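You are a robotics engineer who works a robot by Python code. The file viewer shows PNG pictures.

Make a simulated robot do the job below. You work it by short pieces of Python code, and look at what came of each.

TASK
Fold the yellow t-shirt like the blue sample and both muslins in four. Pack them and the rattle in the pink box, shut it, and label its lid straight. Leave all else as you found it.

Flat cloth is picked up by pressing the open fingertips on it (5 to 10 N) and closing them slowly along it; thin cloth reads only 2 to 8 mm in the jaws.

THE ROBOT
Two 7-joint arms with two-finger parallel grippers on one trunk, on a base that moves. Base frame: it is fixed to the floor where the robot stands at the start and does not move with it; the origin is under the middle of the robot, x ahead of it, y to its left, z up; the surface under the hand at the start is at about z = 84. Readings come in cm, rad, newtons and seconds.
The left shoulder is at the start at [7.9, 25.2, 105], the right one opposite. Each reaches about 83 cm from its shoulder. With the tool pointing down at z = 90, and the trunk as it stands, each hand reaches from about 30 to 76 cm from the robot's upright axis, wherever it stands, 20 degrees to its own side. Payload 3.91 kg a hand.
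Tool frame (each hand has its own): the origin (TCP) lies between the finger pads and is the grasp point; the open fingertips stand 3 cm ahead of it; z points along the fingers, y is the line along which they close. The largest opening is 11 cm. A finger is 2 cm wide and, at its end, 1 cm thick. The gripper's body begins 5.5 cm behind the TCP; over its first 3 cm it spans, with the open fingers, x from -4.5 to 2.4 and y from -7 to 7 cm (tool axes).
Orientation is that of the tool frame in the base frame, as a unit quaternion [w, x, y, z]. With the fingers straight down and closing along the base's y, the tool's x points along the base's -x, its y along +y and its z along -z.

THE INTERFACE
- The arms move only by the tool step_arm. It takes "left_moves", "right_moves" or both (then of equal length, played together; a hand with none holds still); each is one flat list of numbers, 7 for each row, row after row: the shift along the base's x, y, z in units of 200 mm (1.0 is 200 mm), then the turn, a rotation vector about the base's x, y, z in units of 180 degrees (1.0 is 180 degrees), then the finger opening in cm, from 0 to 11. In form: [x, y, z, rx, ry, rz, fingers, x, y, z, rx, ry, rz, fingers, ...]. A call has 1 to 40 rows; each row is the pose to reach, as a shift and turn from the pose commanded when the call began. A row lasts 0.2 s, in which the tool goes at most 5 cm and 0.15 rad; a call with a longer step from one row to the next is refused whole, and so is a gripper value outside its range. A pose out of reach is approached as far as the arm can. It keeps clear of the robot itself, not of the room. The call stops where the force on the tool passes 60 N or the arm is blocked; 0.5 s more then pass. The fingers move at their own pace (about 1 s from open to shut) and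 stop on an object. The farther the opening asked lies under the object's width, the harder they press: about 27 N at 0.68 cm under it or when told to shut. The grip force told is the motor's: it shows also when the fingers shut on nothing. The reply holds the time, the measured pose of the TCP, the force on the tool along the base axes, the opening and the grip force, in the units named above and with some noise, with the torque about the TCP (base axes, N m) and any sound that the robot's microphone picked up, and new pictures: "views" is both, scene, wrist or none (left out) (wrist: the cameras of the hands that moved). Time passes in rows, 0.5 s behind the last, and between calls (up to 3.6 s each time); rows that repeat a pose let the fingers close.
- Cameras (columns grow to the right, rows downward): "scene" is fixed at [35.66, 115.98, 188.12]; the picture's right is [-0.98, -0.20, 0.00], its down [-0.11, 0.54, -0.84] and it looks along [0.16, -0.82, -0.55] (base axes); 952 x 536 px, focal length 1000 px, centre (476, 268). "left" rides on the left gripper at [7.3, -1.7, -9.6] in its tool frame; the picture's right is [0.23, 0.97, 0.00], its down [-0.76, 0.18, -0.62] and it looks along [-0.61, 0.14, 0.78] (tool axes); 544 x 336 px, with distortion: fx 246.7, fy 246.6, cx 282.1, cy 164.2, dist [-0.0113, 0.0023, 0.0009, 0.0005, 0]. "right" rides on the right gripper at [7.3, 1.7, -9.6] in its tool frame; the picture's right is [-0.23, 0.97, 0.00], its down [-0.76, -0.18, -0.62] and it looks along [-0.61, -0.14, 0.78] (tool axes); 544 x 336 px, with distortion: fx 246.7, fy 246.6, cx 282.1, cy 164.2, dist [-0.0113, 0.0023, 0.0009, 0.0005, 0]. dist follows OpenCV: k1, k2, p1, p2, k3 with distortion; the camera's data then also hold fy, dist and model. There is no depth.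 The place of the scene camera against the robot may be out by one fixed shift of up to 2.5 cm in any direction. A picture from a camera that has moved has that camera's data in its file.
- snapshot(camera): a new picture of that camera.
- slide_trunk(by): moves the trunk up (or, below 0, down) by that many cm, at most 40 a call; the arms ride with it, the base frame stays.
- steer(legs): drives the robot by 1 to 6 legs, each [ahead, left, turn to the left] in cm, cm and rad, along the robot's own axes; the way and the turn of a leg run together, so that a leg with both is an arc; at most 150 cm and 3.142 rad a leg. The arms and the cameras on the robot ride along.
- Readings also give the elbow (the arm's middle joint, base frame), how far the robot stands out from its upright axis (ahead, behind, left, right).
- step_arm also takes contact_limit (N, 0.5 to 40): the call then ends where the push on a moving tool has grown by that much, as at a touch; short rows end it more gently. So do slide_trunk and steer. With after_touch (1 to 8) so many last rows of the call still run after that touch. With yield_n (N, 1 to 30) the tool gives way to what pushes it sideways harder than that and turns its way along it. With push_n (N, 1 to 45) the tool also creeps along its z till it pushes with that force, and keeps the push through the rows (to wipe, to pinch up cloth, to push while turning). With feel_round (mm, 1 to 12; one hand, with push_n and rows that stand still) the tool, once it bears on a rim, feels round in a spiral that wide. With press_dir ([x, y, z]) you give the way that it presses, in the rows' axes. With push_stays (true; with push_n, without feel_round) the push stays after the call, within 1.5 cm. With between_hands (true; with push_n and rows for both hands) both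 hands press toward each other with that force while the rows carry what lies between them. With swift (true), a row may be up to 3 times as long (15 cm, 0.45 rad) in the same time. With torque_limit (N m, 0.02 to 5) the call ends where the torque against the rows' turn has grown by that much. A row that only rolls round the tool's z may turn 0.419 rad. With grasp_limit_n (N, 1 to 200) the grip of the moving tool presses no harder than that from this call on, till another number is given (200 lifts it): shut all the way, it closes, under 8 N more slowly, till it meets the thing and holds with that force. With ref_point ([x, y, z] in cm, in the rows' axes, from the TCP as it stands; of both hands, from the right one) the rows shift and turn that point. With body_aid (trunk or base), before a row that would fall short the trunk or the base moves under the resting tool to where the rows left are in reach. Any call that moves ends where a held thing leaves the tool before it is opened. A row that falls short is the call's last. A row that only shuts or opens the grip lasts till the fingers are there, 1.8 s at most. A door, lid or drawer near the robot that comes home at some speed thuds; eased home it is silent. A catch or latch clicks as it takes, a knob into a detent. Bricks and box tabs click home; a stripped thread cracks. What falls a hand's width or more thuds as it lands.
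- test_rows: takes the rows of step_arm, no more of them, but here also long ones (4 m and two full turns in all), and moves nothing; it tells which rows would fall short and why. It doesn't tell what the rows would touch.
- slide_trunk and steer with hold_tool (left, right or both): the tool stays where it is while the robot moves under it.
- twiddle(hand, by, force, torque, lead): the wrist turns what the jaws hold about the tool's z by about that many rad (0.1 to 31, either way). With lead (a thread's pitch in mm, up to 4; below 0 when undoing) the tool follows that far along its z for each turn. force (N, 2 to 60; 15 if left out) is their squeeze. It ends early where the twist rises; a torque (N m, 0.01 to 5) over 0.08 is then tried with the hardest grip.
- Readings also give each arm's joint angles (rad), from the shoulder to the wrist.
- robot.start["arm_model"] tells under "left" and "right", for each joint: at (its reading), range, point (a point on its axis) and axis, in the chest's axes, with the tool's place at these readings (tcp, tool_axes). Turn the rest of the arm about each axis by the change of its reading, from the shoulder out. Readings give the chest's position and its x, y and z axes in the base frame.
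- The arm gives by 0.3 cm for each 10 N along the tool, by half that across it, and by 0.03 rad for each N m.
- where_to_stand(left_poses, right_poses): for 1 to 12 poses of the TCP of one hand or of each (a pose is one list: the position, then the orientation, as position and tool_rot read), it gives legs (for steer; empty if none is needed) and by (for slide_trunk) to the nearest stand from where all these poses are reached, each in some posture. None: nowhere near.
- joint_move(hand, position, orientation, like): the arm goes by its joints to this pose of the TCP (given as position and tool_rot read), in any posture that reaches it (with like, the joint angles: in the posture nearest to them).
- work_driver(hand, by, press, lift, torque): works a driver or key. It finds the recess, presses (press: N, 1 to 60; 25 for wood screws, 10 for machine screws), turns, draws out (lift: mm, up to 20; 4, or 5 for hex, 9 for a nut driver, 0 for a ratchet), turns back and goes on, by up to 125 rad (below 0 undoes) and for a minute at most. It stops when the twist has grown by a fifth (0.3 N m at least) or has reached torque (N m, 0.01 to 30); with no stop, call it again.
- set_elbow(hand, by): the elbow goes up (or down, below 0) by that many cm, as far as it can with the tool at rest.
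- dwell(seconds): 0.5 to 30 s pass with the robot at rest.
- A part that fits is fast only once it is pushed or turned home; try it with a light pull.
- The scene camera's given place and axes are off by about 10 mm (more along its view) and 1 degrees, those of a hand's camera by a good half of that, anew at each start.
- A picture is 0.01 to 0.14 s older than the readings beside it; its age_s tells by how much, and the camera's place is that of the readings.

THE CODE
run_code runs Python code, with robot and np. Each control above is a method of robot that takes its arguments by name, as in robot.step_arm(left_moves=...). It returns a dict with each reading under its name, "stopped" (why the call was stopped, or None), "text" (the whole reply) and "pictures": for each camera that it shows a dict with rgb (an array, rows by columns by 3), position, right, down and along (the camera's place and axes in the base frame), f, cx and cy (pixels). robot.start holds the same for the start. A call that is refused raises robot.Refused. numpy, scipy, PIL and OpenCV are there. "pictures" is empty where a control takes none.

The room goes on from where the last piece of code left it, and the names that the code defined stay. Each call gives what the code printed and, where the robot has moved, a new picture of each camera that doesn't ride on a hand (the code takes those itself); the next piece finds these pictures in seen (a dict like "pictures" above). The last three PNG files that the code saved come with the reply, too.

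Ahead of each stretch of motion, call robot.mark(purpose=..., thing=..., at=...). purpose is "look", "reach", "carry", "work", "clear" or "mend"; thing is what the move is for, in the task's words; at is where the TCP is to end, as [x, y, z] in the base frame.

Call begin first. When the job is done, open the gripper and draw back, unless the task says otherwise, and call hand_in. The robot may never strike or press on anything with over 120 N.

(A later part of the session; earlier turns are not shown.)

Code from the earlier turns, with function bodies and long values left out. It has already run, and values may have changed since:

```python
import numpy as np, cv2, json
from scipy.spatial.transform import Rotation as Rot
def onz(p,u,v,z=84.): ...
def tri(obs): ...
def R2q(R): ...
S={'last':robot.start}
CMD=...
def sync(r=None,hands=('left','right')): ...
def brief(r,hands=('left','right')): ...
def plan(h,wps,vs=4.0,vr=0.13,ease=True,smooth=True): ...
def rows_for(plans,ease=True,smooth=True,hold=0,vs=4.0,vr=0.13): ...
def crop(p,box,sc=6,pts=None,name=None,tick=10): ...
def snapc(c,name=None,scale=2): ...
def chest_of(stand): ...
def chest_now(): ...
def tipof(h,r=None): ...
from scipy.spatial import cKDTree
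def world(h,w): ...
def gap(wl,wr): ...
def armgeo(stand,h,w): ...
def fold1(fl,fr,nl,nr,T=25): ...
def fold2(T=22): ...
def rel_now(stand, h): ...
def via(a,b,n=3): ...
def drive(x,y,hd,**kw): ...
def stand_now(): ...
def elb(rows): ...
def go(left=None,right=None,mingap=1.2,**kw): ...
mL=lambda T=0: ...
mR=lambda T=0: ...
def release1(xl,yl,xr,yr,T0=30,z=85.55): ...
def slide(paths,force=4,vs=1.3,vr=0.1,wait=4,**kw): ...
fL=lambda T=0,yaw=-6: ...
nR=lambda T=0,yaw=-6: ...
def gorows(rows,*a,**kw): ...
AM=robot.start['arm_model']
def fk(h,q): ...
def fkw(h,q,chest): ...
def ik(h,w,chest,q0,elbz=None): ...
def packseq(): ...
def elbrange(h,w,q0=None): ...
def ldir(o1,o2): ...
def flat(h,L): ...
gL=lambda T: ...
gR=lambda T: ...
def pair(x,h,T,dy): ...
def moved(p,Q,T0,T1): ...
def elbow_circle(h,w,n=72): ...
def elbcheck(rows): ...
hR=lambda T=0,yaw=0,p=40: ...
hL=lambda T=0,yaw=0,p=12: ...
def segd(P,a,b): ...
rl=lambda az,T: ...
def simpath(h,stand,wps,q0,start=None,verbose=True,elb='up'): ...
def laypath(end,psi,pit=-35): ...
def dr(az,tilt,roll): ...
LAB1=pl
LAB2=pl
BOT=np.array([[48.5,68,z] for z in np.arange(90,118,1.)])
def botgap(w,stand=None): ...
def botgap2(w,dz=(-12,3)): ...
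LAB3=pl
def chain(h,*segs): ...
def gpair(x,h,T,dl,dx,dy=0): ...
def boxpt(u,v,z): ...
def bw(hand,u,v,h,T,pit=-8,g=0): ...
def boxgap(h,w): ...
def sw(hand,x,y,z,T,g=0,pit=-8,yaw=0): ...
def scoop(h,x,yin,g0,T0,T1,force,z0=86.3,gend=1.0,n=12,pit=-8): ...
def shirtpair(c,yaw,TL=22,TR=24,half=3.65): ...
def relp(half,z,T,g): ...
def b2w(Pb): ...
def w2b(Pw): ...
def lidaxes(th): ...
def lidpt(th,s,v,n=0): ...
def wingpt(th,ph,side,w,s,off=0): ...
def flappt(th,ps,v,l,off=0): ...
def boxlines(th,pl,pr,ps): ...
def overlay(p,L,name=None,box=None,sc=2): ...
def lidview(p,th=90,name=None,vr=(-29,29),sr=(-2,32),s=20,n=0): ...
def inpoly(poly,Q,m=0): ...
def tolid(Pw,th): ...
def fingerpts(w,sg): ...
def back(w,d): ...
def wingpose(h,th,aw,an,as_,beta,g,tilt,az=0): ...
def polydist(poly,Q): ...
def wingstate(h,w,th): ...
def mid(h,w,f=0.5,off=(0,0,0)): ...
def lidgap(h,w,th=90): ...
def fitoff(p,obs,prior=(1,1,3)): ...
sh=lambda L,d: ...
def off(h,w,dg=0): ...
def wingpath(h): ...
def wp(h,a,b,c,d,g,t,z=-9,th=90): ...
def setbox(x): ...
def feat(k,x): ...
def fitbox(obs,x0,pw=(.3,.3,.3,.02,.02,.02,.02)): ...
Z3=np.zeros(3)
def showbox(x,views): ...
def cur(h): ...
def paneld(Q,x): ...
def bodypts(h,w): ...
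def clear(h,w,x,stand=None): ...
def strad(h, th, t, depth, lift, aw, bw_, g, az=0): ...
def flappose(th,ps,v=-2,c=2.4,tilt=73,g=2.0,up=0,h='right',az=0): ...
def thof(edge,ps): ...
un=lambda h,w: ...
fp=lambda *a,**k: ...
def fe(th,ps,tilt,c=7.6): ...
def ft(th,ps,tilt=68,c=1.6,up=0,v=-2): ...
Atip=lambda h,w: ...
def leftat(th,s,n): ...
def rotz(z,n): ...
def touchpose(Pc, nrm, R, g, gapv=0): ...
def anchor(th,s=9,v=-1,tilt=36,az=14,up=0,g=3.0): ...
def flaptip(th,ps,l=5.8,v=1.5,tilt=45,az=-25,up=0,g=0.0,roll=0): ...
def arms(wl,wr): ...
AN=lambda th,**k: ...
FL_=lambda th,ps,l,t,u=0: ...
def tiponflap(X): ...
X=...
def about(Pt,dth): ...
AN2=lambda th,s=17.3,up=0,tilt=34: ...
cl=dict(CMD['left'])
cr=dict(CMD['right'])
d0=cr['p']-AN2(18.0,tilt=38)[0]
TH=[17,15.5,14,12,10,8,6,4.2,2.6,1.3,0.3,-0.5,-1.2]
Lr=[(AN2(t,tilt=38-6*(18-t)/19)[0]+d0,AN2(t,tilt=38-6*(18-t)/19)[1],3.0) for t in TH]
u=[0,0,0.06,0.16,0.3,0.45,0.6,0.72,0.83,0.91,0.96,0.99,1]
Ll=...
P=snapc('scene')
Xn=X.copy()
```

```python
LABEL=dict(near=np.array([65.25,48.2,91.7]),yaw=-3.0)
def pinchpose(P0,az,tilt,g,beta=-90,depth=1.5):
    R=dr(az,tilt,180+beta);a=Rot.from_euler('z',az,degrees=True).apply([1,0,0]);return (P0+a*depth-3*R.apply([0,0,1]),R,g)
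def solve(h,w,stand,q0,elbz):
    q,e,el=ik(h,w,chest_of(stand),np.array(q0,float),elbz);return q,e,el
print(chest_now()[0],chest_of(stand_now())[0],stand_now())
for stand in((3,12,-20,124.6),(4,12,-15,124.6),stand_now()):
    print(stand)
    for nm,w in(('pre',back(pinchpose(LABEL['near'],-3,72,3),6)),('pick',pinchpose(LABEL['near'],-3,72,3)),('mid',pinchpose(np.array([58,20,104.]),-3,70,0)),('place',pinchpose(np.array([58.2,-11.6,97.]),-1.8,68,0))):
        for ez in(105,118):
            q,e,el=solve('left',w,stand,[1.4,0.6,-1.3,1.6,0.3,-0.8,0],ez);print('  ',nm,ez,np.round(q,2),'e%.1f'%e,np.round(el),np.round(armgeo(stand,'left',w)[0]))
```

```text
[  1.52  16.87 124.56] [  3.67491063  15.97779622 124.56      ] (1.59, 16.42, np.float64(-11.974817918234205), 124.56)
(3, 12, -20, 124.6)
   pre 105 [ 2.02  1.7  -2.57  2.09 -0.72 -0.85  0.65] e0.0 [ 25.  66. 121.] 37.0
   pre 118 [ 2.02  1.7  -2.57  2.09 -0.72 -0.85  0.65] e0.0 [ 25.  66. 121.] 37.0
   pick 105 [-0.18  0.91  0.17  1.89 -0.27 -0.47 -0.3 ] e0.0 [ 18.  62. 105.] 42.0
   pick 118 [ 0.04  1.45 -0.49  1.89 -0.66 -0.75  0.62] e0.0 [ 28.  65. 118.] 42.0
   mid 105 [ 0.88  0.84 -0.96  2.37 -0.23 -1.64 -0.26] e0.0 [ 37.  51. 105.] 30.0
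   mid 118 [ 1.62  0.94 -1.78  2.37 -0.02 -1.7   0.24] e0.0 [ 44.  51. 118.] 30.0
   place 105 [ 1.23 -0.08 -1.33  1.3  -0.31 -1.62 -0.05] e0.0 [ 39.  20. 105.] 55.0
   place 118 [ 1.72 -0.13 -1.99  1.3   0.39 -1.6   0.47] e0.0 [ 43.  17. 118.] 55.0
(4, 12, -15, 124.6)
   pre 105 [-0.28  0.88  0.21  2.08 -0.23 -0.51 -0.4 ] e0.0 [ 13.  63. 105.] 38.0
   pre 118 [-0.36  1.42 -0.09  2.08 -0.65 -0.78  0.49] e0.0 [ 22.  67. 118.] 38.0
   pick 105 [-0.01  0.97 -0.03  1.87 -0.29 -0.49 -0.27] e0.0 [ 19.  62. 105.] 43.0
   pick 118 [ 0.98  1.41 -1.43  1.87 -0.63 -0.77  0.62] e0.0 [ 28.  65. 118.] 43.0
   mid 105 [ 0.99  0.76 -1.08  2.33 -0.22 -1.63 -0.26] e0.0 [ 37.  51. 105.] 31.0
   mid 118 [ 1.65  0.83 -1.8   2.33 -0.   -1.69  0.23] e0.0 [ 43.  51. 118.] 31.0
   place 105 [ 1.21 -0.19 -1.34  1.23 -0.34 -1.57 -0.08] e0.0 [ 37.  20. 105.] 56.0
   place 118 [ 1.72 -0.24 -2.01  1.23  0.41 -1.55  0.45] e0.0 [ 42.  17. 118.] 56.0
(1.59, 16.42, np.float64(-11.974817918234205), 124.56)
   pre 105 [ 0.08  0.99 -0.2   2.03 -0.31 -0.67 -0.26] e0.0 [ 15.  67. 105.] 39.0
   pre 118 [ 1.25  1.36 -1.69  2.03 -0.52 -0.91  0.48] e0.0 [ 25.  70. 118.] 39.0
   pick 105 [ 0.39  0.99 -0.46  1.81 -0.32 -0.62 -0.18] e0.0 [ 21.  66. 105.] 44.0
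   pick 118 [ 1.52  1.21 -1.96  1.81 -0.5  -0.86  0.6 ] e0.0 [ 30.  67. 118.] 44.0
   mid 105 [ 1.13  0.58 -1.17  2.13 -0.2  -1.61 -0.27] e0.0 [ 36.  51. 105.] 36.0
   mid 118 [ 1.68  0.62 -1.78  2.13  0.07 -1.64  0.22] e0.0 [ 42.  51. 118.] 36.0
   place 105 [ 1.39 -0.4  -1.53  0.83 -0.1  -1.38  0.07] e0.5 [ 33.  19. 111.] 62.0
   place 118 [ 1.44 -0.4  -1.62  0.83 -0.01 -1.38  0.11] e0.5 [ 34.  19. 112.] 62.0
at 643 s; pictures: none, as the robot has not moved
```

```python
import inspect
ps=snapc('scene','s.png',2);pl=snapc('left','l.png',2);pr=snapc('right','r.png',2)
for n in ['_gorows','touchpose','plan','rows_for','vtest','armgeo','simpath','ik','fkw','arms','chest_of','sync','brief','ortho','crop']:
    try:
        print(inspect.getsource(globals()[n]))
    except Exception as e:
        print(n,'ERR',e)
```

```text
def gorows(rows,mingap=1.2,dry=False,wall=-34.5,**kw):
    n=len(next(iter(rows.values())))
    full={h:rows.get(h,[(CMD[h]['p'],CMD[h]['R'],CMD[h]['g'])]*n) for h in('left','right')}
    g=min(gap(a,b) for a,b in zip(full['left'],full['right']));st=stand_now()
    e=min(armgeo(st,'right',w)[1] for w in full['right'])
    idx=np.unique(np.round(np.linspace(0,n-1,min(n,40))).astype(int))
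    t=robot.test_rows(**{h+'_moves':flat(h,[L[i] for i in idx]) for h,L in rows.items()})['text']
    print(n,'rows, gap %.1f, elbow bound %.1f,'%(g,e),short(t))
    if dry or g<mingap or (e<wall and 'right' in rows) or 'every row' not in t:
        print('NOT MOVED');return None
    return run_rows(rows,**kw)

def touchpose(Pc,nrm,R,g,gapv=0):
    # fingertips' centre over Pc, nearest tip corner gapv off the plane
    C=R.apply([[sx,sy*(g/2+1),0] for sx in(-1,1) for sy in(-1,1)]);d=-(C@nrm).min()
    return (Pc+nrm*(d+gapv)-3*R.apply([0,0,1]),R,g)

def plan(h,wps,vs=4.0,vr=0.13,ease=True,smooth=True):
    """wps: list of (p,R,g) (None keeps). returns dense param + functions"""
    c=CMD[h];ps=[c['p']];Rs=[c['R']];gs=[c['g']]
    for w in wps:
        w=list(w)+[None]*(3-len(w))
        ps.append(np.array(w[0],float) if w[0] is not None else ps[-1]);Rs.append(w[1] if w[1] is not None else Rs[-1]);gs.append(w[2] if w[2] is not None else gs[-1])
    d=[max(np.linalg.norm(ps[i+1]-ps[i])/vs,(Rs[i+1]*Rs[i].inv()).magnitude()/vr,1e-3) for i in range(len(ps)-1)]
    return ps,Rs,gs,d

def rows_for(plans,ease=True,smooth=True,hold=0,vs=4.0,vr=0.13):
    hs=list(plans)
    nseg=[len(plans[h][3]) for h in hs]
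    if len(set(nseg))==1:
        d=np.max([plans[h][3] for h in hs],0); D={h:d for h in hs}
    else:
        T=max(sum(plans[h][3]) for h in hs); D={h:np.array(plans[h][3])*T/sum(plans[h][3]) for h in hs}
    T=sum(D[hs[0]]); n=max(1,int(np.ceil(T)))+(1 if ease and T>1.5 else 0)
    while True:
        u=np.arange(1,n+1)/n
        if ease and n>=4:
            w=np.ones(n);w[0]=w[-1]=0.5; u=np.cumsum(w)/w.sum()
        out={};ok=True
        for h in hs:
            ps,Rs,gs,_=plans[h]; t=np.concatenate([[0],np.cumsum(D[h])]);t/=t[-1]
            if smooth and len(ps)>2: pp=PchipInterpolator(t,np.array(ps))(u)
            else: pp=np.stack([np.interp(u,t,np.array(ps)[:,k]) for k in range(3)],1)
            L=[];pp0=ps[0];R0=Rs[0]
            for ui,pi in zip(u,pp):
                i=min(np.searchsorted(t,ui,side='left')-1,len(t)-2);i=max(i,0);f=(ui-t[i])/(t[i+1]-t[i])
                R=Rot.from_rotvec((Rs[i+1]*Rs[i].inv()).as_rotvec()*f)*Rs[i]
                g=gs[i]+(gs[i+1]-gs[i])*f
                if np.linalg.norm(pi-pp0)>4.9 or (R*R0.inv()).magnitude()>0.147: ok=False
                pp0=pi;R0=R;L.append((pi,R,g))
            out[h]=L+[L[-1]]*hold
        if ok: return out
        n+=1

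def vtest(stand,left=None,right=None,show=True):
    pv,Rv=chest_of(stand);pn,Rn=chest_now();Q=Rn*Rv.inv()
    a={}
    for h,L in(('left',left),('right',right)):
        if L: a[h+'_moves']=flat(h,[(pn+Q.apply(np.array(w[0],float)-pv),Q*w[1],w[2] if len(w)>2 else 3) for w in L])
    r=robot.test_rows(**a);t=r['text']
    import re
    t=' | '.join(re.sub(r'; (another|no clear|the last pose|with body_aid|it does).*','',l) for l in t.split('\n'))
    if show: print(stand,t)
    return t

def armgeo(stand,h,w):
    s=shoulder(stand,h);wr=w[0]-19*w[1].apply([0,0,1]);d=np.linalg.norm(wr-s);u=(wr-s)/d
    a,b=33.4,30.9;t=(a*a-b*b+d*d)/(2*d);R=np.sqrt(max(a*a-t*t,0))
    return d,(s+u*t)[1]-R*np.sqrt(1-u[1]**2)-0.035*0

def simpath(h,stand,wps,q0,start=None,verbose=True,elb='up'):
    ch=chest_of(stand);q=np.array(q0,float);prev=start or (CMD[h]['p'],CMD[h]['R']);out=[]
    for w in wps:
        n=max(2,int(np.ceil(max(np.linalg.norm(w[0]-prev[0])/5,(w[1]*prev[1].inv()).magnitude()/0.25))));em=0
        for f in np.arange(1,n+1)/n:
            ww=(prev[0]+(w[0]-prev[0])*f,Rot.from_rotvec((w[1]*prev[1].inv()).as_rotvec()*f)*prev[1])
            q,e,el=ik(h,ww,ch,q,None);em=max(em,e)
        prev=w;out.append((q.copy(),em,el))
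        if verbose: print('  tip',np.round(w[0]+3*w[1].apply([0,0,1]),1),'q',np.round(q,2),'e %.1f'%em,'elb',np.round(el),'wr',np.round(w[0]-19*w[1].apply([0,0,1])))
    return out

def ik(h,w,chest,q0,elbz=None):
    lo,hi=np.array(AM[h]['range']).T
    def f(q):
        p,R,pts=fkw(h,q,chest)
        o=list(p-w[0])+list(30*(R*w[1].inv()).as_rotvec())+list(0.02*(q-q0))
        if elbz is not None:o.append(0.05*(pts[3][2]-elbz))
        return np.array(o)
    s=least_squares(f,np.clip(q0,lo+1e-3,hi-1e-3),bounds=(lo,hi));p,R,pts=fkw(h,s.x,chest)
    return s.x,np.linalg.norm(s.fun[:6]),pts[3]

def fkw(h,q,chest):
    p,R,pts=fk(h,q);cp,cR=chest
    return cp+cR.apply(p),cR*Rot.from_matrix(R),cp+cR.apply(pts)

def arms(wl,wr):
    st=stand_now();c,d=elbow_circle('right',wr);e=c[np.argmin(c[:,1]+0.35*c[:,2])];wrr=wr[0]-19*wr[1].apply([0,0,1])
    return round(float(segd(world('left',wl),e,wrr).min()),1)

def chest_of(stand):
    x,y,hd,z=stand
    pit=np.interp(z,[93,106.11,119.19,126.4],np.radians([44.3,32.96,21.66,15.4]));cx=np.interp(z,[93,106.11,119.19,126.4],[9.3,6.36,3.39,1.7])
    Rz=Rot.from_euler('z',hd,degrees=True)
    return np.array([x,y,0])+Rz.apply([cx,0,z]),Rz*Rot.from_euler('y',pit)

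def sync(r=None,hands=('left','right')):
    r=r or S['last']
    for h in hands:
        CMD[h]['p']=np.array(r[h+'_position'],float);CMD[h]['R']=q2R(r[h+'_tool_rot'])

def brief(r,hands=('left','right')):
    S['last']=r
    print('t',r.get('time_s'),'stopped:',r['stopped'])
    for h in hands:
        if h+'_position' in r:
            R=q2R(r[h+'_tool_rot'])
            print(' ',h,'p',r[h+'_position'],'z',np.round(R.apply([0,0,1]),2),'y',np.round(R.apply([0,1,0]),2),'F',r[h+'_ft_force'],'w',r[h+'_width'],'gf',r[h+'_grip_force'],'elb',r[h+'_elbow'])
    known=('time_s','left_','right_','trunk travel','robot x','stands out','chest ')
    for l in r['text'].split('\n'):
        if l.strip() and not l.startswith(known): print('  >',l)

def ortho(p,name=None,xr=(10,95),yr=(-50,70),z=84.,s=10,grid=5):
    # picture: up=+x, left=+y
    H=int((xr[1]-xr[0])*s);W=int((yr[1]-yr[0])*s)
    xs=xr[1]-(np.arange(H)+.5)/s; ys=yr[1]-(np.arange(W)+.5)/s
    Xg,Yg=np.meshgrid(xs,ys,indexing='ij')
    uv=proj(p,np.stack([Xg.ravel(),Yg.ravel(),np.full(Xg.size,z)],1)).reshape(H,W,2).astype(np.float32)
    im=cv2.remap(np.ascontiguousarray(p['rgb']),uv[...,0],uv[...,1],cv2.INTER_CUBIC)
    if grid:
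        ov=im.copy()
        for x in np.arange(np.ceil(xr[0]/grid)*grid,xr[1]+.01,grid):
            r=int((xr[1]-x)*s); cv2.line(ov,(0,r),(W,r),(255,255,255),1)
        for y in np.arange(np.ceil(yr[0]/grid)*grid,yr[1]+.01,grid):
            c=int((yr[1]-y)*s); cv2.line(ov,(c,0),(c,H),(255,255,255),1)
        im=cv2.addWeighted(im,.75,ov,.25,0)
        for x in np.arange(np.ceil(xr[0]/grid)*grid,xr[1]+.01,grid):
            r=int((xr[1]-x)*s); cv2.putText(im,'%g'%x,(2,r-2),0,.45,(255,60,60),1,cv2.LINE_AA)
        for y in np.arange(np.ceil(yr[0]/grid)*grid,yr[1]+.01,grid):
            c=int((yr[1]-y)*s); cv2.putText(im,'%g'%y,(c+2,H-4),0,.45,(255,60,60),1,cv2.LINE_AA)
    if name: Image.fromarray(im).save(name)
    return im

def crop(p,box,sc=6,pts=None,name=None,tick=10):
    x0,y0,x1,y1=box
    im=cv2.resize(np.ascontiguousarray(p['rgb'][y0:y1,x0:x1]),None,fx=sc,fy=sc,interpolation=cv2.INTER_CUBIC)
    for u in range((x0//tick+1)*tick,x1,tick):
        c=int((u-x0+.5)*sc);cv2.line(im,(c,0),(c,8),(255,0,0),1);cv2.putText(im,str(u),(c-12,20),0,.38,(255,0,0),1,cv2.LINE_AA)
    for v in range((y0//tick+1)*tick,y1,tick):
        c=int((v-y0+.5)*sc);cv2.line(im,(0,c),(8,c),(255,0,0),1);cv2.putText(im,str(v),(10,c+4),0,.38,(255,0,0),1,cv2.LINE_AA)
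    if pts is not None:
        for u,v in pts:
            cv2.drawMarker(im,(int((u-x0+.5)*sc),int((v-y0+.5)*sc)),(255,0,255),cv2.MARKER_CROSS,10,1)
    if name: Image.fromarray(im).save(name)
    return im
at 643 s; pictures: s.png, l.png, r.png
```

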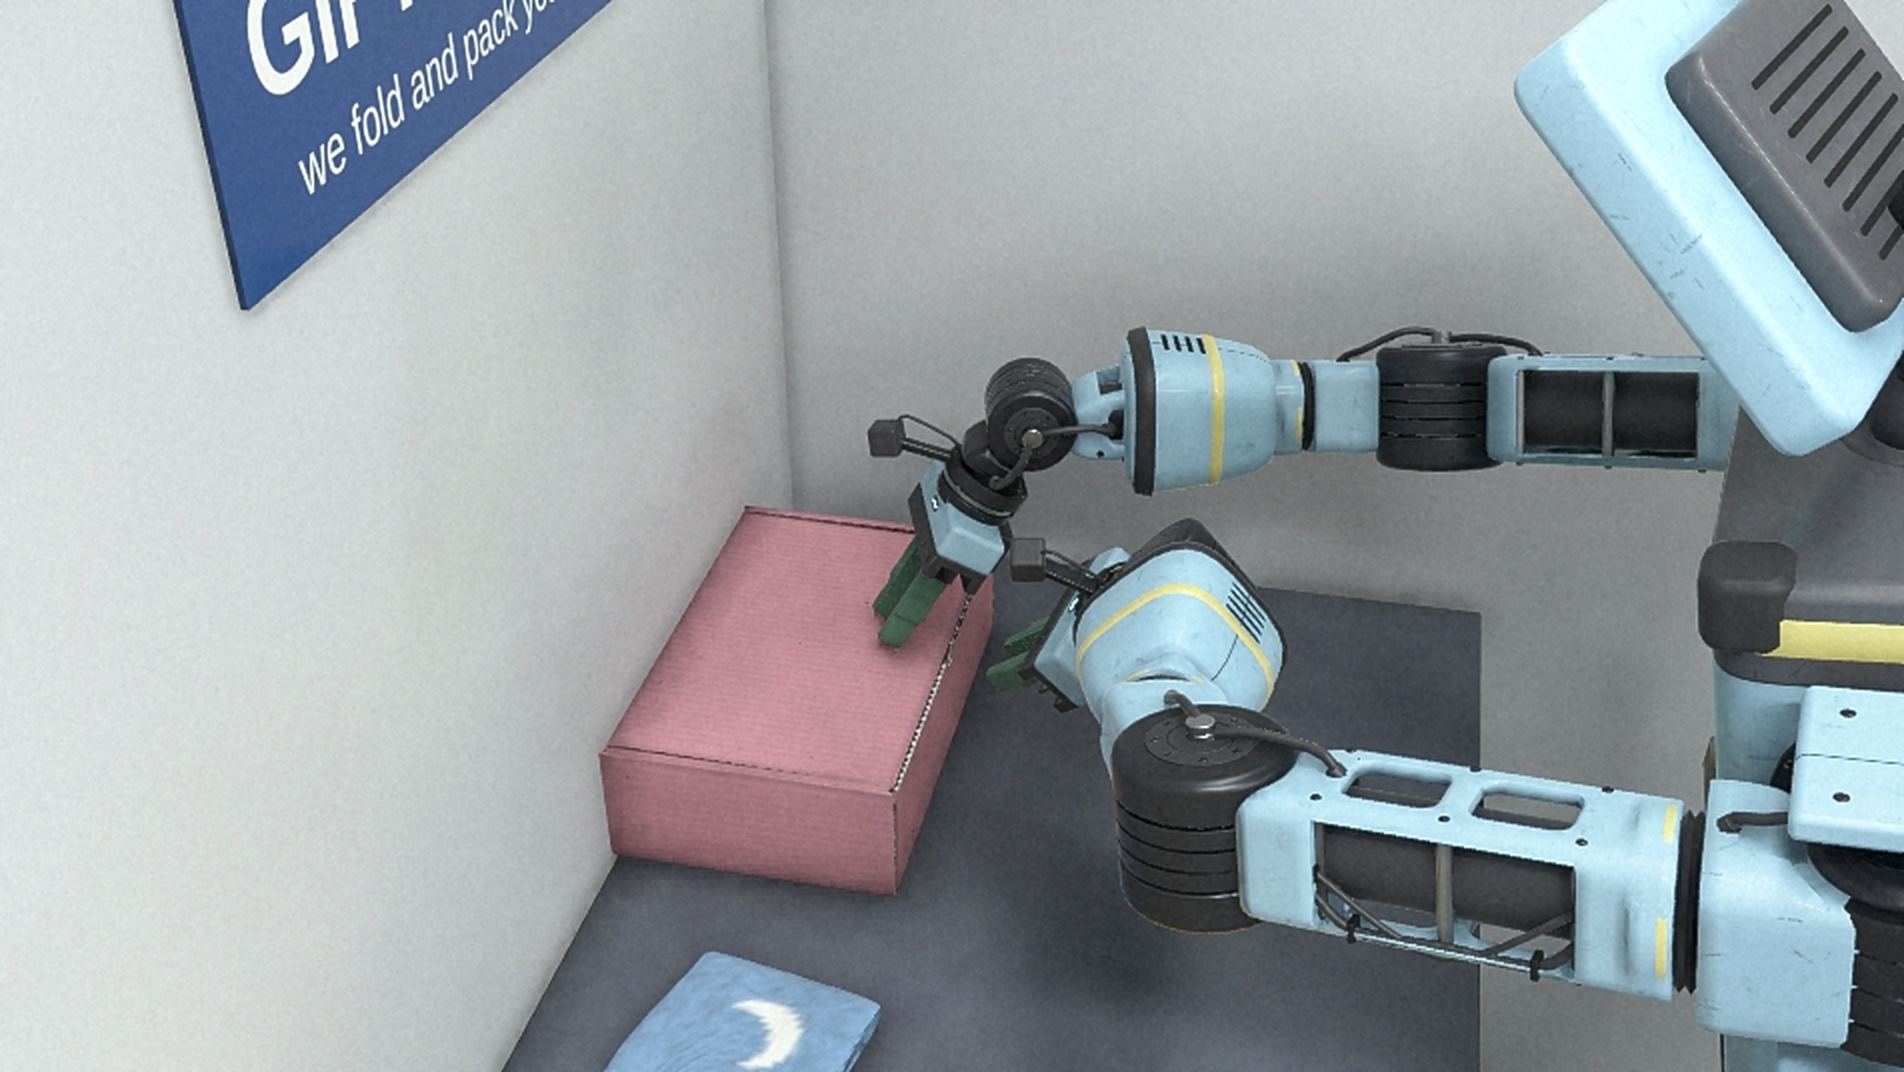

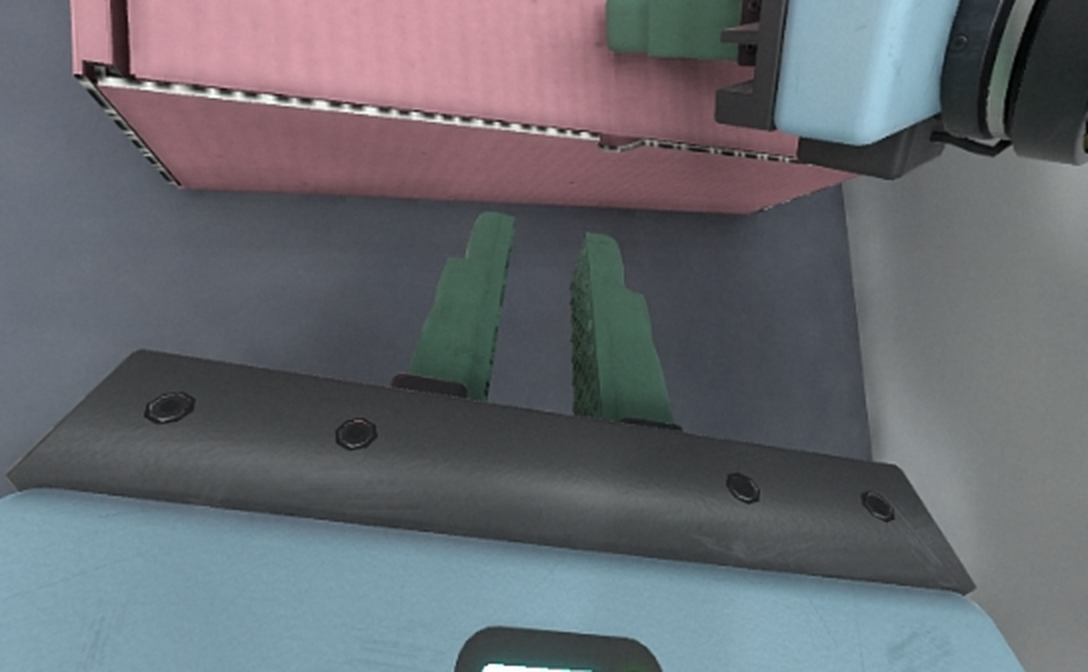

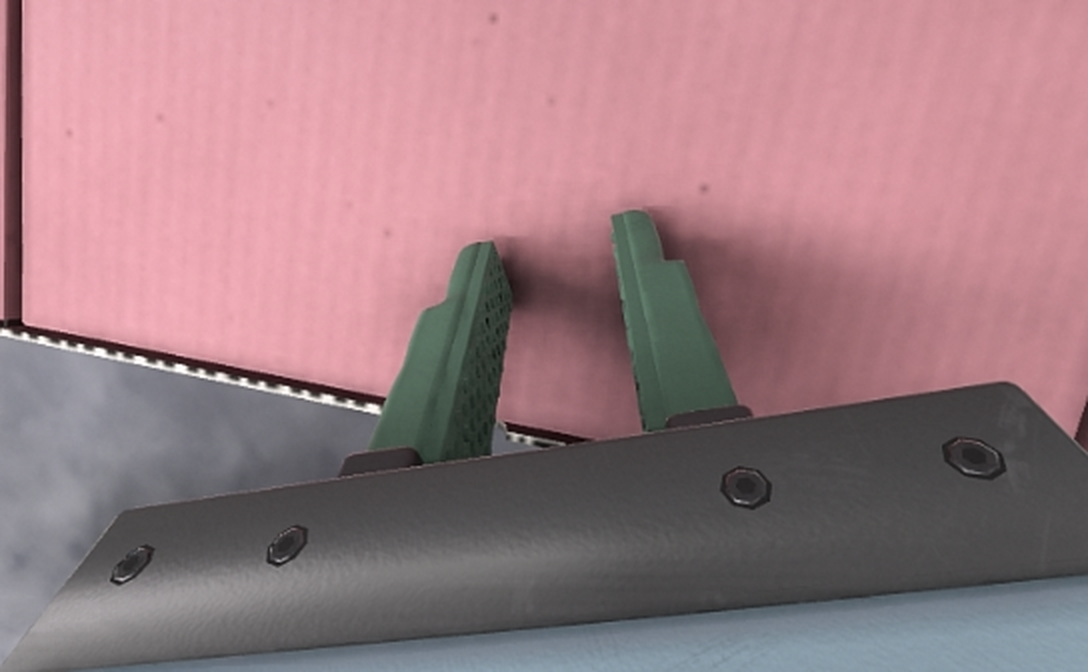

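```python
print(AM['left']['range'], stand_now())
P0=np.array(LABEL['near'])
for tilt in (70,75,80):
  for d in (0,8):
    w=back(pinchpose(P0,-3,tilt,3.0),d)
    for q0 in ([0.5,1.2,-0.8,2,-0.66,-0.8,0.62],[1.6,1.2,-2.0,2,-0.66,-0.8,0.62]):
        for ez in (112,120):
            q,e,el=ik('left',w,chest_now(),np.array(q0),ez)
            c,dd=elbow_circle('left',w)
            print(tilt,d,np.round(w[0],1),np.round(q,2),'e %.2f'%e,np.round(el),'low %.0f d %.0f'%(c[:,2].min(),dd),'zmin %.1f'%world('left',w)[:,2].min())
```

```text
[[-1.15192, 2.96706], [-0.40143, 2.56563], [-2.56563, 2.56563], [0.03491, 2.51327], [-2.86234, 2.86234], [-2.00713, 2.00713], [-3.00197, 3.00197]] (1.59, 16.42, np.float64(-11.974817918234205), 124.56)
70 0 [63.9 48.3 92.7] [ 0.84  1.16 -1.15  1.75 -0.35 -0.71  0.19] e 0.00 [ 25.  68. 112.] low 92 d 46 zmin 89.4
70 0 [63.9 48.3 92.7] [ 1.63  1.12 -2.18  1.75 -0.42 -0.84  0.66] e 0.00 [ 31.  66. 120.] low 92 d 46 zmin 89.4
70 0 [63.9 48.3 92.7] [ 0.84  1.16 -1.16  1.75 -0.35 -0.71  0.19] e 0.00 [ 25.  68. 112.] low 92 d 46 zmin 89.4
70 0 [63.9 48.3 92.7] [ 1.64  1.12 -2.19  1.75 -0.42 -0.84  0.66] e 0.00 [ 31.  66. 120.] low 92 d 46 zmin 89.4
70 8 [56.4 48.7 95.5] [ 0.28  1.24 -0.61  2.06 -0.34 -0.8   0.06] e 0.00 [ 18.  71. 112.] low 91 d 38 zmin 92.1
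70 8 [56.4 48.7 95.5] [ 1.47  1.35 -1.99  2.06 -0.43 -0.93  0.48] e 0.00 [ 24.  70. 120.] low 91 d 38 zmin 92.1
70 8 [56.4 48.7 95.5] [ 0.28  1.24 -0.61  2.06 -0.34 -0.8   0.06] e 0.00 [ 18.  71. 112.] low 91 d 38 zmin 92.1
70 8 [56.4 48.7 95.5] [ 1.49  1.35 -2.    2.06 -0.43 -0.93  0.48] e 0.00 [ 24.  70. 120.] low 91 d 38 zmin 92.1
75 0 [63.9 48.3 92.5] [ 0.87  1.15 -1.25  1.73 -0.55 -0.75  0.38] e 0.00 [ 25.  67. 112.] low 92 d 46 zmin 88.6
75 0 [63.9 48.3 92.5] [ 1.66  1.08 -2.29  1.73 -0.54 -0.95  0.81] e 0.00 [ 32.  65. 120.] low 92 d 46 zmin 88.6
75 0 [63.9 48.3 92.5] [ 0.88  1.15 -1.26  1.73 -0.55 -0.75  0.39] e 0.00 [ 25.  67. 112.] low 92 d 46 zmin 88.6
75 0 [63.9 48.3 92.5] [ 1.66  1.08 -2.29  1.73 -0.54 -0.95  0.81] e 0.00 [ 32.  65. 120.] low 92 d 46 zmin 88.6
75 8 [56.1 48.7 94.5] [ 0.34  1.25 -0.75  2.02 -0.57 -0.83  0.26] e 0.00 [ 19.  71. 112.] low 91 d 39 zmin 90.7
75 8 [56.1 48.7 94.5] [ 1.56  1.29 -2.18  2.02 -0.59 -1.04  0.64] e 0.00 [ 26.  69. 120.] low 91 d 39 zmin 90.7
75 8 [56.1 48.7 94.5] [ 0.34  1.25 -0.75  2.02 -0.57 -0.83  0.26] e 0.00 [ 19.  71. 112.] low 91 d 39 zmin 90.7
75 8 [56.1 48.7 94.5] [ 1.57  1.29 -2.19  2.02 -0.59 -1.04  0.65] e 0.00 [ 26.  69. 120.] low 91 d 39 zmin 90.7
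80 0 [63.8 48.3 92.2] [ 0.93  1.14 -1.37  1.69 -0.72 -0.82  0.56] e 0.00 [ 26.  67. 112.] low 91 d 47 zmin 87.8
80 0 [63.8 48.3 92.2] [ 1.68  1.01 -2.4   1.69 -0.62 -1.07  0.94] e 0.00 [ 33.  64. 120.] low 91 d 47 zmin 87.8
80 0 [63.8 48.3 92.2] [ 0.93  1.14 -1.38  1.69 -0.72 -0.82  0.56] e 0.00 [ 26.  67. 112.] low 91 d 47 zmin 87.8
80 0 [63.8 48.3 92.2] [ 1.68  1.01 -2.4   1.69 -0.62 -1.07  0.94] e 0.00 [ 33.  64. 120.] low 91 d 47 zmin 87.8
80 8 [55.9 48.7 93.6] [ 0.45  1.25 -0.95  1.97 -0.77 -0.9   0.44] e 0.00 [ 20.  70. 112.] low 91 d 40 zmin 89.1
80 8 [55.9 48.7 93.6] [ 1.63  1.21 -2.36  1.97 -0.71 -1.17  0.79] e 0.00 [ 28.  68. 120.] low 91 d 40 zmin 89.1
80 8 [55.9 48.7 93.6] [ 0.45  1.25 -0.95  1.97 -0.77 -0.9   0.45] e 0.00 [ 20.  70. 112.] low 91 d 40 zmin 89.1
80 8 [55.9 48.7 93.6] [ 1.63  1.21 -2.36  1.97 -0.7  -1.18  0.8 ] e 0.00 [ 28.  68. 120.] low 91 d 40 zmin 89.1
at 643 s; pictures: none, as the robot has not moved
```

```python
def jsim(h,qa,qb,n=12,chest=None,g=3):
    chest=chest or chest_now();o='right' if h=='left' else 'left';wo=(CMD[o]['p'],CMD[o]['R'],CMD[o]['g'])
    for f in np.linspace(0,1,n+1):
        q=qa+(qb-qa)*f;p,R,pts=fkw(h,q,chest);w=(p,R,g);W=world(h,w);wr=p-19*R.apply([0,0,1])
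        bg=min(segd(BOT,pts[3],wr).min(),segd(BOT,pts[1],pts[3]).min(),cKDTree(W).query(BOT)[0].min())
        print('%.2f'%f,'tcp',np.round(p),'z',np.round(R.apply([0,0,1]),1),'elb',np.round(pts[3]),'wr',np.round(wr),'zmin %.0f xmax %.0f ymin %.0f gap %.1f bot %.0f'%(W[:,2].min(),W[:,0].max(),W[:,1].min(),gap(w,wo) if h=='left' else gap(wo,w),bg))
print(BOT[[0,-1]],len(BOT))
qa=np.array(S['last']['left_joint angles'])
HOV=back(pinchpose(P0,-3,72,3.0),8);HOV=(HOV[0]+[0,0,2],HOV[1],3.0)
qb,e,el=ik('left',HOV,chest_now(),np.array([1.5,1.3,-2,2,-.5,-1,.5]),120);print(np.round(qb,2),e,el,HOV[0])
jsim('left',qa,qb)
```

```text
[[ 48.5  68.   90. ]
 [ 48.5  68.  117. ]] 28
[ 1.43  1.38 -1.91  2.09 -0.45 -0.94  0.45] 1.1469046781893895e-05 [ 23.57937663  70.74641886 120.00619223] [56.30065991 48.66901504 97.09918694]
0.00 tcp [ 55.  -6. 100.] z [ 0.6 -0.4 -0.7] elb [ 40.  32. 119.] wr [ 44.   2. 113.] zmin 97 xmax 59 ymin -9 gap 4.5 bot 37
0.08 tcp [54. -3. 97.] z [ 0.5 -0.5 -0.7] elb [ 41.  36. 118.] wr [ 46.   6. 111.] zmin 94 xmax 60 ymin -7 gap 8.0 bot 33
0.17 tcp [53. -1. 96.] z [ 0.3 -0.6 -0.7] elb [ 41.  40. 117.] wr [ 47.  10. 110.] zmin 92 xmax 60 ymin -5 gap 11.2 bot 29
0.25 tcp [52.  2. 95.] z [ 0.2 -0.7 -0.7] elb [ 41.  43. 117.] wr [ 48.  15. 108.] zmin 91 xmax 61 ymin -2 gap 13.7 bot 26
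0.33 tcp [52.  4. 95.] z [ 0.2 -0.8 -0.6] elb [ 41.  47. 117.] wr [ 49.  19. 107.] zmin 91 xmax 61 ymin 0 gap 15.6 bot 22
0.42 tcp [52.  7. 96.] z [ 0.2 -0.8 -0.5] elb [ 40.  51. 117.] wr [ 49.  23. 106.] zmin 92 xmax 61 ymin 3 gap 17.6 bot 19
0.50 tcp [53. 11. 97.] z [ 0.2 -0.9 -0.4] elb [ 38.  54. 117.] wr [ 49.  28. 105.] zmin 94 xmax 61 ymin 7 gap 20.2 bot 17
0.58 tcp [54. 15. 99.] z [ 0.3 -0.9 -0.3] elb [ 37.  58. 117.] wr [ 48.  32. 104.] zmin 95 xmax 61 ymin 11 gap 23.8 bot 16
0.67 tcp [56. 20. 99.] z [ 0.5 -0.8 -0.2] elb [ 35.  61. 117.] wr [ 46.  36. 103.] zmin 95 xmax 60 ymin 17 gap 28.1 bot 16
0.75 tcp [ 58.  26. 100.] z [ 0.7 -0.7 -0.2] elb [ 32.  64. 118.] wr [ 45.  40. 103.] zmin 95 xmax 61 ymin 23 gap 33.9 bot 16
0.83 tcp [59. 33. 99.] z [ 0.8 -0.5 -0.2] elb [ 30.  67. 118.] wr [ 43.  43. 103.] zmin 95 xmax 62 ymin 31 gap 41.2 bot 17
0.92 tcp [58. 41. 98.] z [ 0.9 -0.3 -0.2] elb [ 27.  69. 119.] wr [ 41.  47. 103.] zmin 94 xmax 62 ymin 38 gap 49.4 bot 14
1.00 tcp [56. 49. 97.] z [ 0.9 -0.  -0.3] elb [ 24.  71. 120.] wr [ 38.  50. 103.] zmin 94 xmax 60 ymin 44 gap 56.6 bot 9
at 643 s; pictures: none, as the robot has not moved
```

```python
def R2q(R):
    x,y,z,w=R.as_quat();return [float(w),float(x),float(y),float(z)]
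HOV=back(pinchpose(P0,-3,72,2.0),8);HOV=(HOV[0]+[0,-1.0,1.5],HOV[1],2.0)
qb,e,el=ik('left',HOV,chest_now(),np.array([1.5,1.3,-2,2,-.5,-1,.5]),120);print(np.round(qb,2),e,el,HOV[0])
robot.mark(purpose='reach',thing='label',at=[float(v) for v in HOV[0]])
r=robot.joint_move(hand='left',position=[float(v) for v in HOV[0]],orientation=R2q(HOV[1]),like=[float(v) for v in qb])
brief(r);sync(r,['left']);print(r['left_joint angles'],r['chest position'])
pl=snapc('left','l.png',2)
```

```text
[ 1.49  1.34 -2.    2.09 -0.45 -0.98  0.48] 3.3988023376073085e-06 [ 24.75878398  70.12501467 120.00046672] [56.30065991 47.66901504 96.59918694]
t 647.0 stopped: None
  left p [56.29, 47.62, 96.63] z [ 0.95 -0.05 -0.31] y [ 0.31 -0.01  0.95] F [-0.1, -0.2, -1.0] w 2.0 gf 0.1 elb [24.2, 70.3, 119.19]
  right p [67.51, -15.31, 97.04] z [ 0.5   0.16 -0.85] y [ 0.32 -0.95  0.01] F [0.0, -0.4, -0.3] w 3.15 gf 0.0 elb [27.3, -21.7, 115.02]
  > stops so far: 1
[1.356, 1.347, -1.848, 2.091, -0.443, -0.972, 0.438] [1.55, 16.86, 124.57]
at 647 s; pictures: scene, l.png
```

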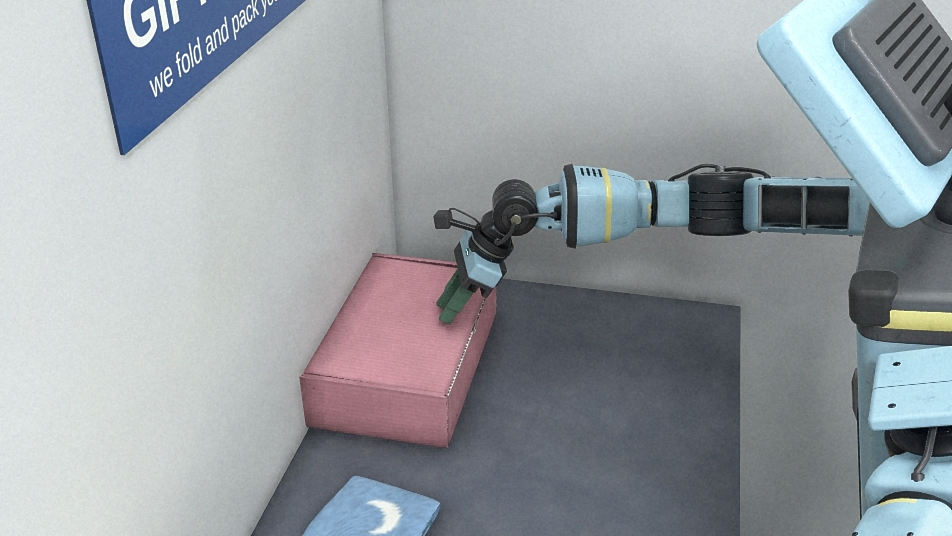

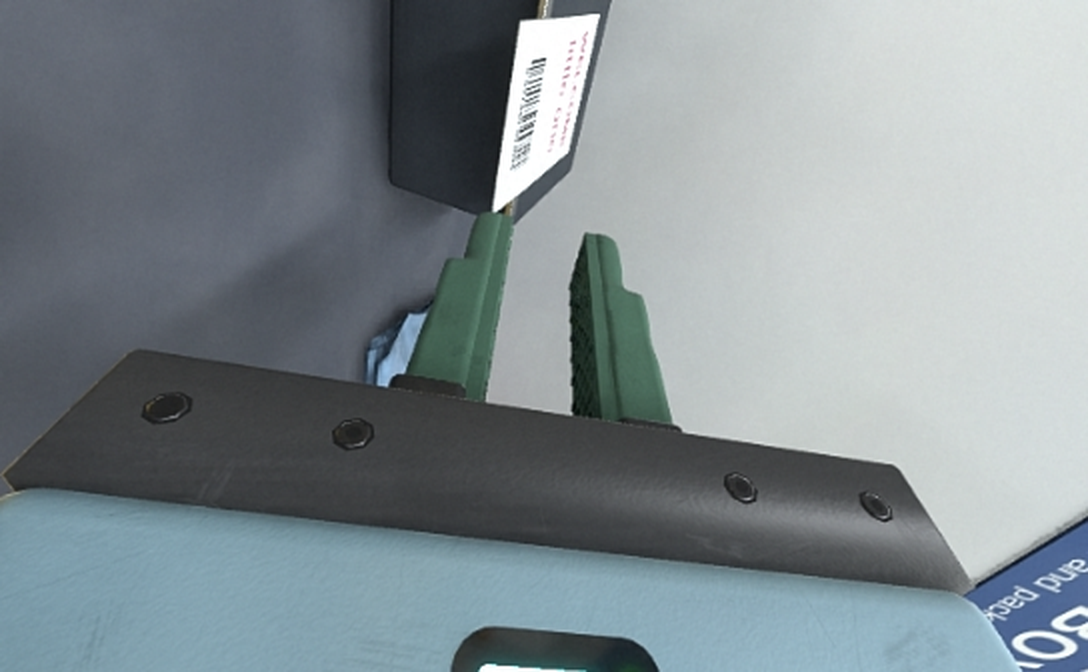

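```python
c=CMD['right'];w=(c['p']+[0,0,-0.8],c['R'],c['g'])
robot.mark(purpose='work',thing='lid of the pink box',at=[float(v) for v in w[0]])
r=go(right=[w],vs=0.14,contact_limit=9,wall=-38.5)
print(r['right_wrist_torque'])
ps=snapc('scene');crop(ps,(280,230,520,460),5,name='s.png');pr=snapc('right','r.png',2)
```

```text
7 rows, gap 55.6, elbow bound -26.1, every row is in reach
t 649.1 stopped: stopped in row 7 (right hand): the force on the tool changed by as much as was asked; the commanded pose now lies on the row's line, as far along as the tool got
  right p [67.53, -15.32, 96.73] z [ 0.5   0.16 -0.85] y [ 0.32 -0.95  0.01] F [-0.3, -0.1, 2.8] w 3.15 gf 0.2 elb [27.31, -21.61, 114.9]
  > right joints allow a turn about the tool's z of: [3.316, -2.793]
  > stops so far: 1
  > stopped in row 7 (right hand): the force on the tool changed by as much as was asked; the commanded pose now lies on the row's line, as far along as the tool got
[-0.06, -0.01, 0.01]
at 649 s; pictures: scene, s.png, r.png
```

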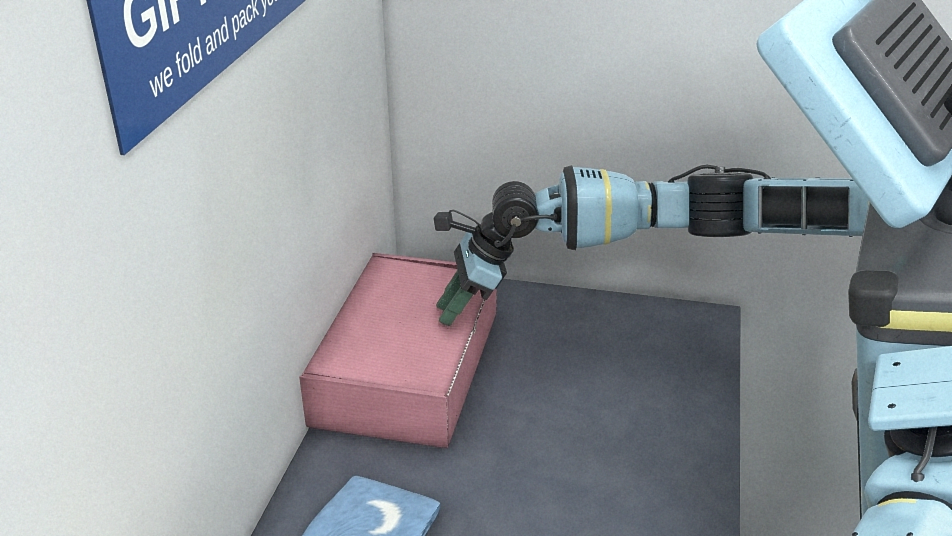

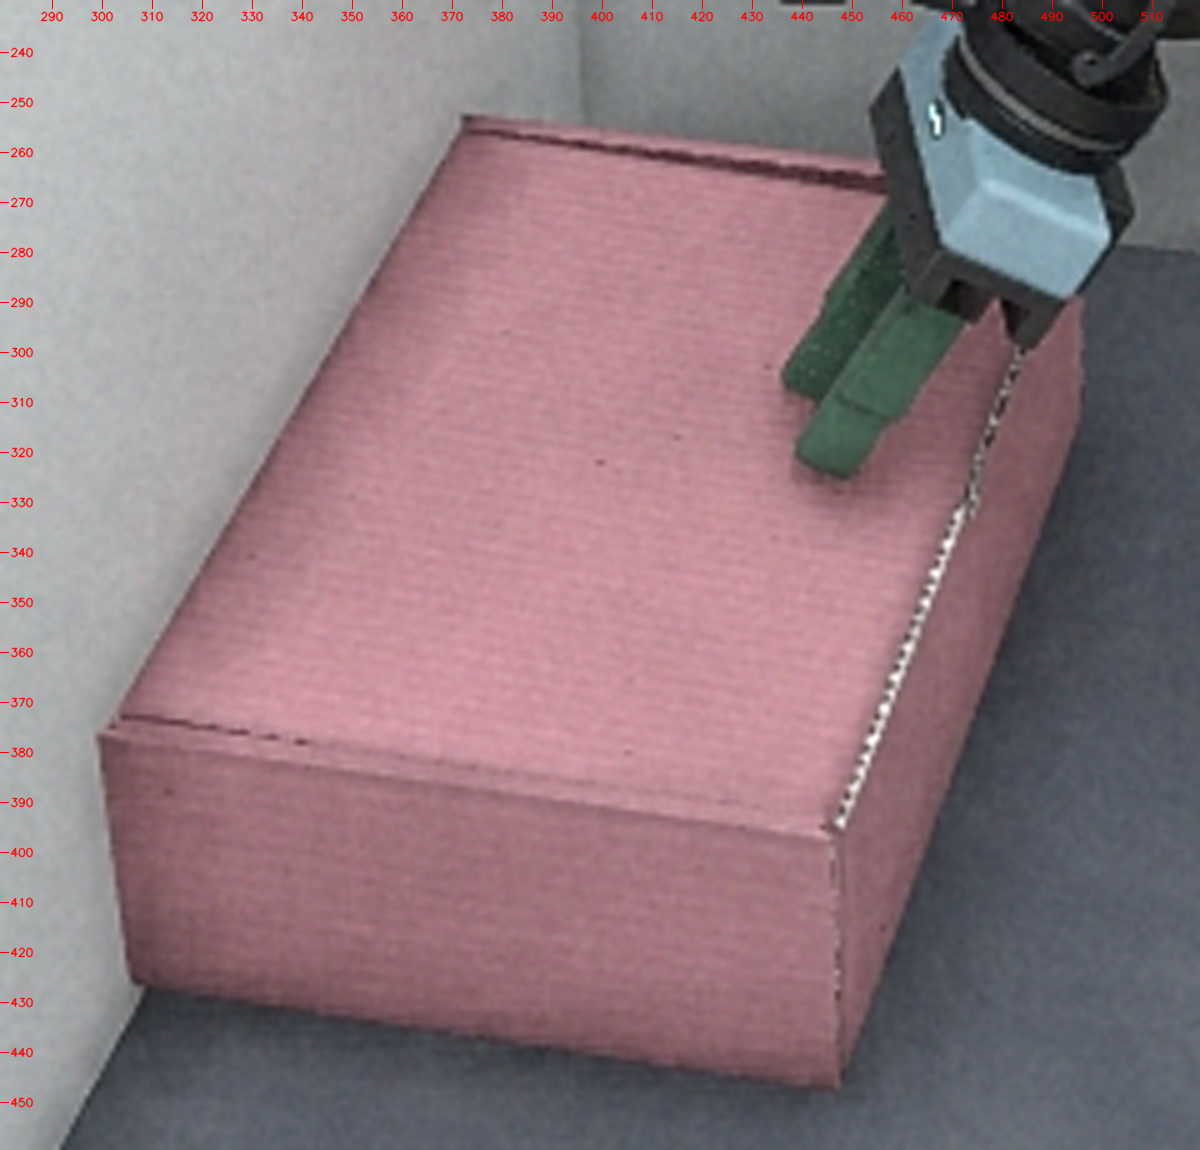

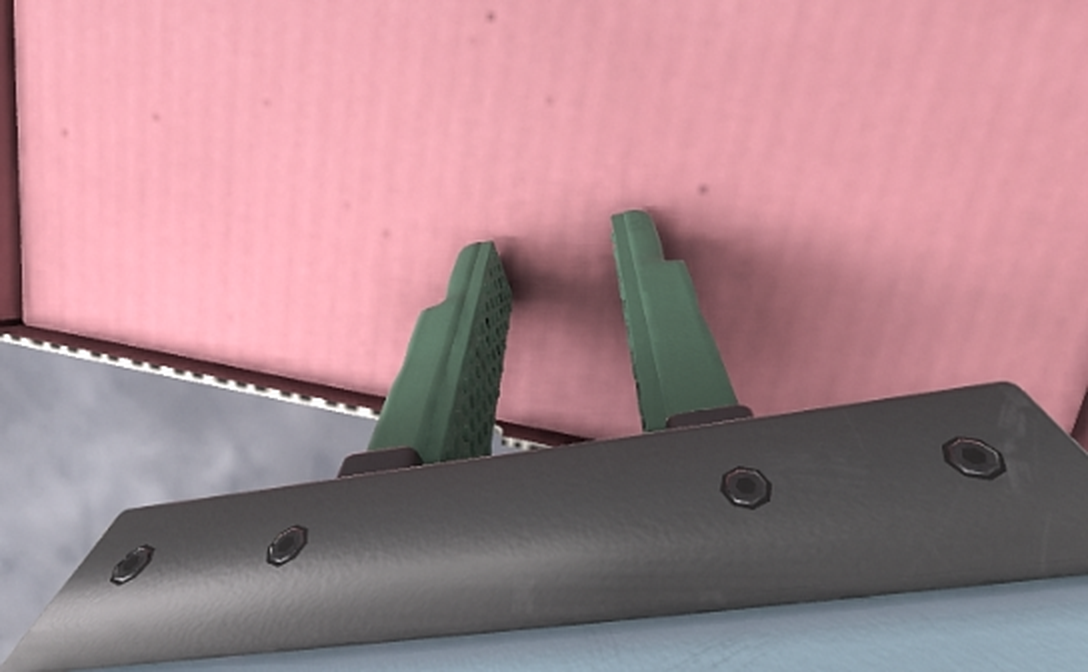

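```python
c=CMD['right'];w=(c['p']+[-11.2,1.65,0],c['R'],c['g'])
rows=rows_for({'right':plan('right',[w],vs=1.0)})
rows['right']=[(c['p'].copy(),c['R'],c['g'])]*3+rows['right']
elbcheck(rows)
robot.mark(purpose='carry',thing='pink box',at=[float(v) for v in w[0]])
r=gorows(rows,wall=-37,push_n=10,press_dir=[0,0,-1]);sync(r,['right'])
ps=snapc('scene');crop(ps,(340,230,580,480),5,name='s.png');pr=snapc('right','r.png',2)
```

```text
right 
  0: low 109 up 126 j5 -0.44 j6 0.54 j7 -0.42 e0.0 d62
  2: low 109 up 126 j5 -0.44 j6 0.54 j7 -0.42 e0.0 d62
  4: low 107 up 127 j5 -0.52 j6 0.47 j7 -0.35 e0.0 d60
  6: low 105 up 129 j5 -0.64 j6 0.40 j7 -0.23 e0.0 d58
  9: low 103 up 131 j5 -0.87 j6 0.33 j7 -0.01 e0.0 d56
  11: low 101 up 132 j5 -1.06 j6 0.30 j7 0.17 e0.0 d54
  13: low 100 up 132 j5 -1.26 j6 0.28 j7 0.36 e0.0 d52
  15: low 99 up 133 j5 -1.42 j6 0.28 j7 0.52 e0.0 d51
16 rows, gap 52.2, elbow bound -34.1, every row is in reach
t 652.7 stopped: None
  right p [56.48, -13.64, 96.7] z [ 0.52  0.16 -0.84] y [ 0.32 -0.95  0.01] F [3.1, -0.5, 10.2] w 3.17 gf 0.7 elb [19.4, -31.21, 112.51]
  > right joints allow a turn about the tool's z of: [3.316, -3.491]
  > stops so far: 1
at 653 s; pictures: scene, s.png, r.png
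```

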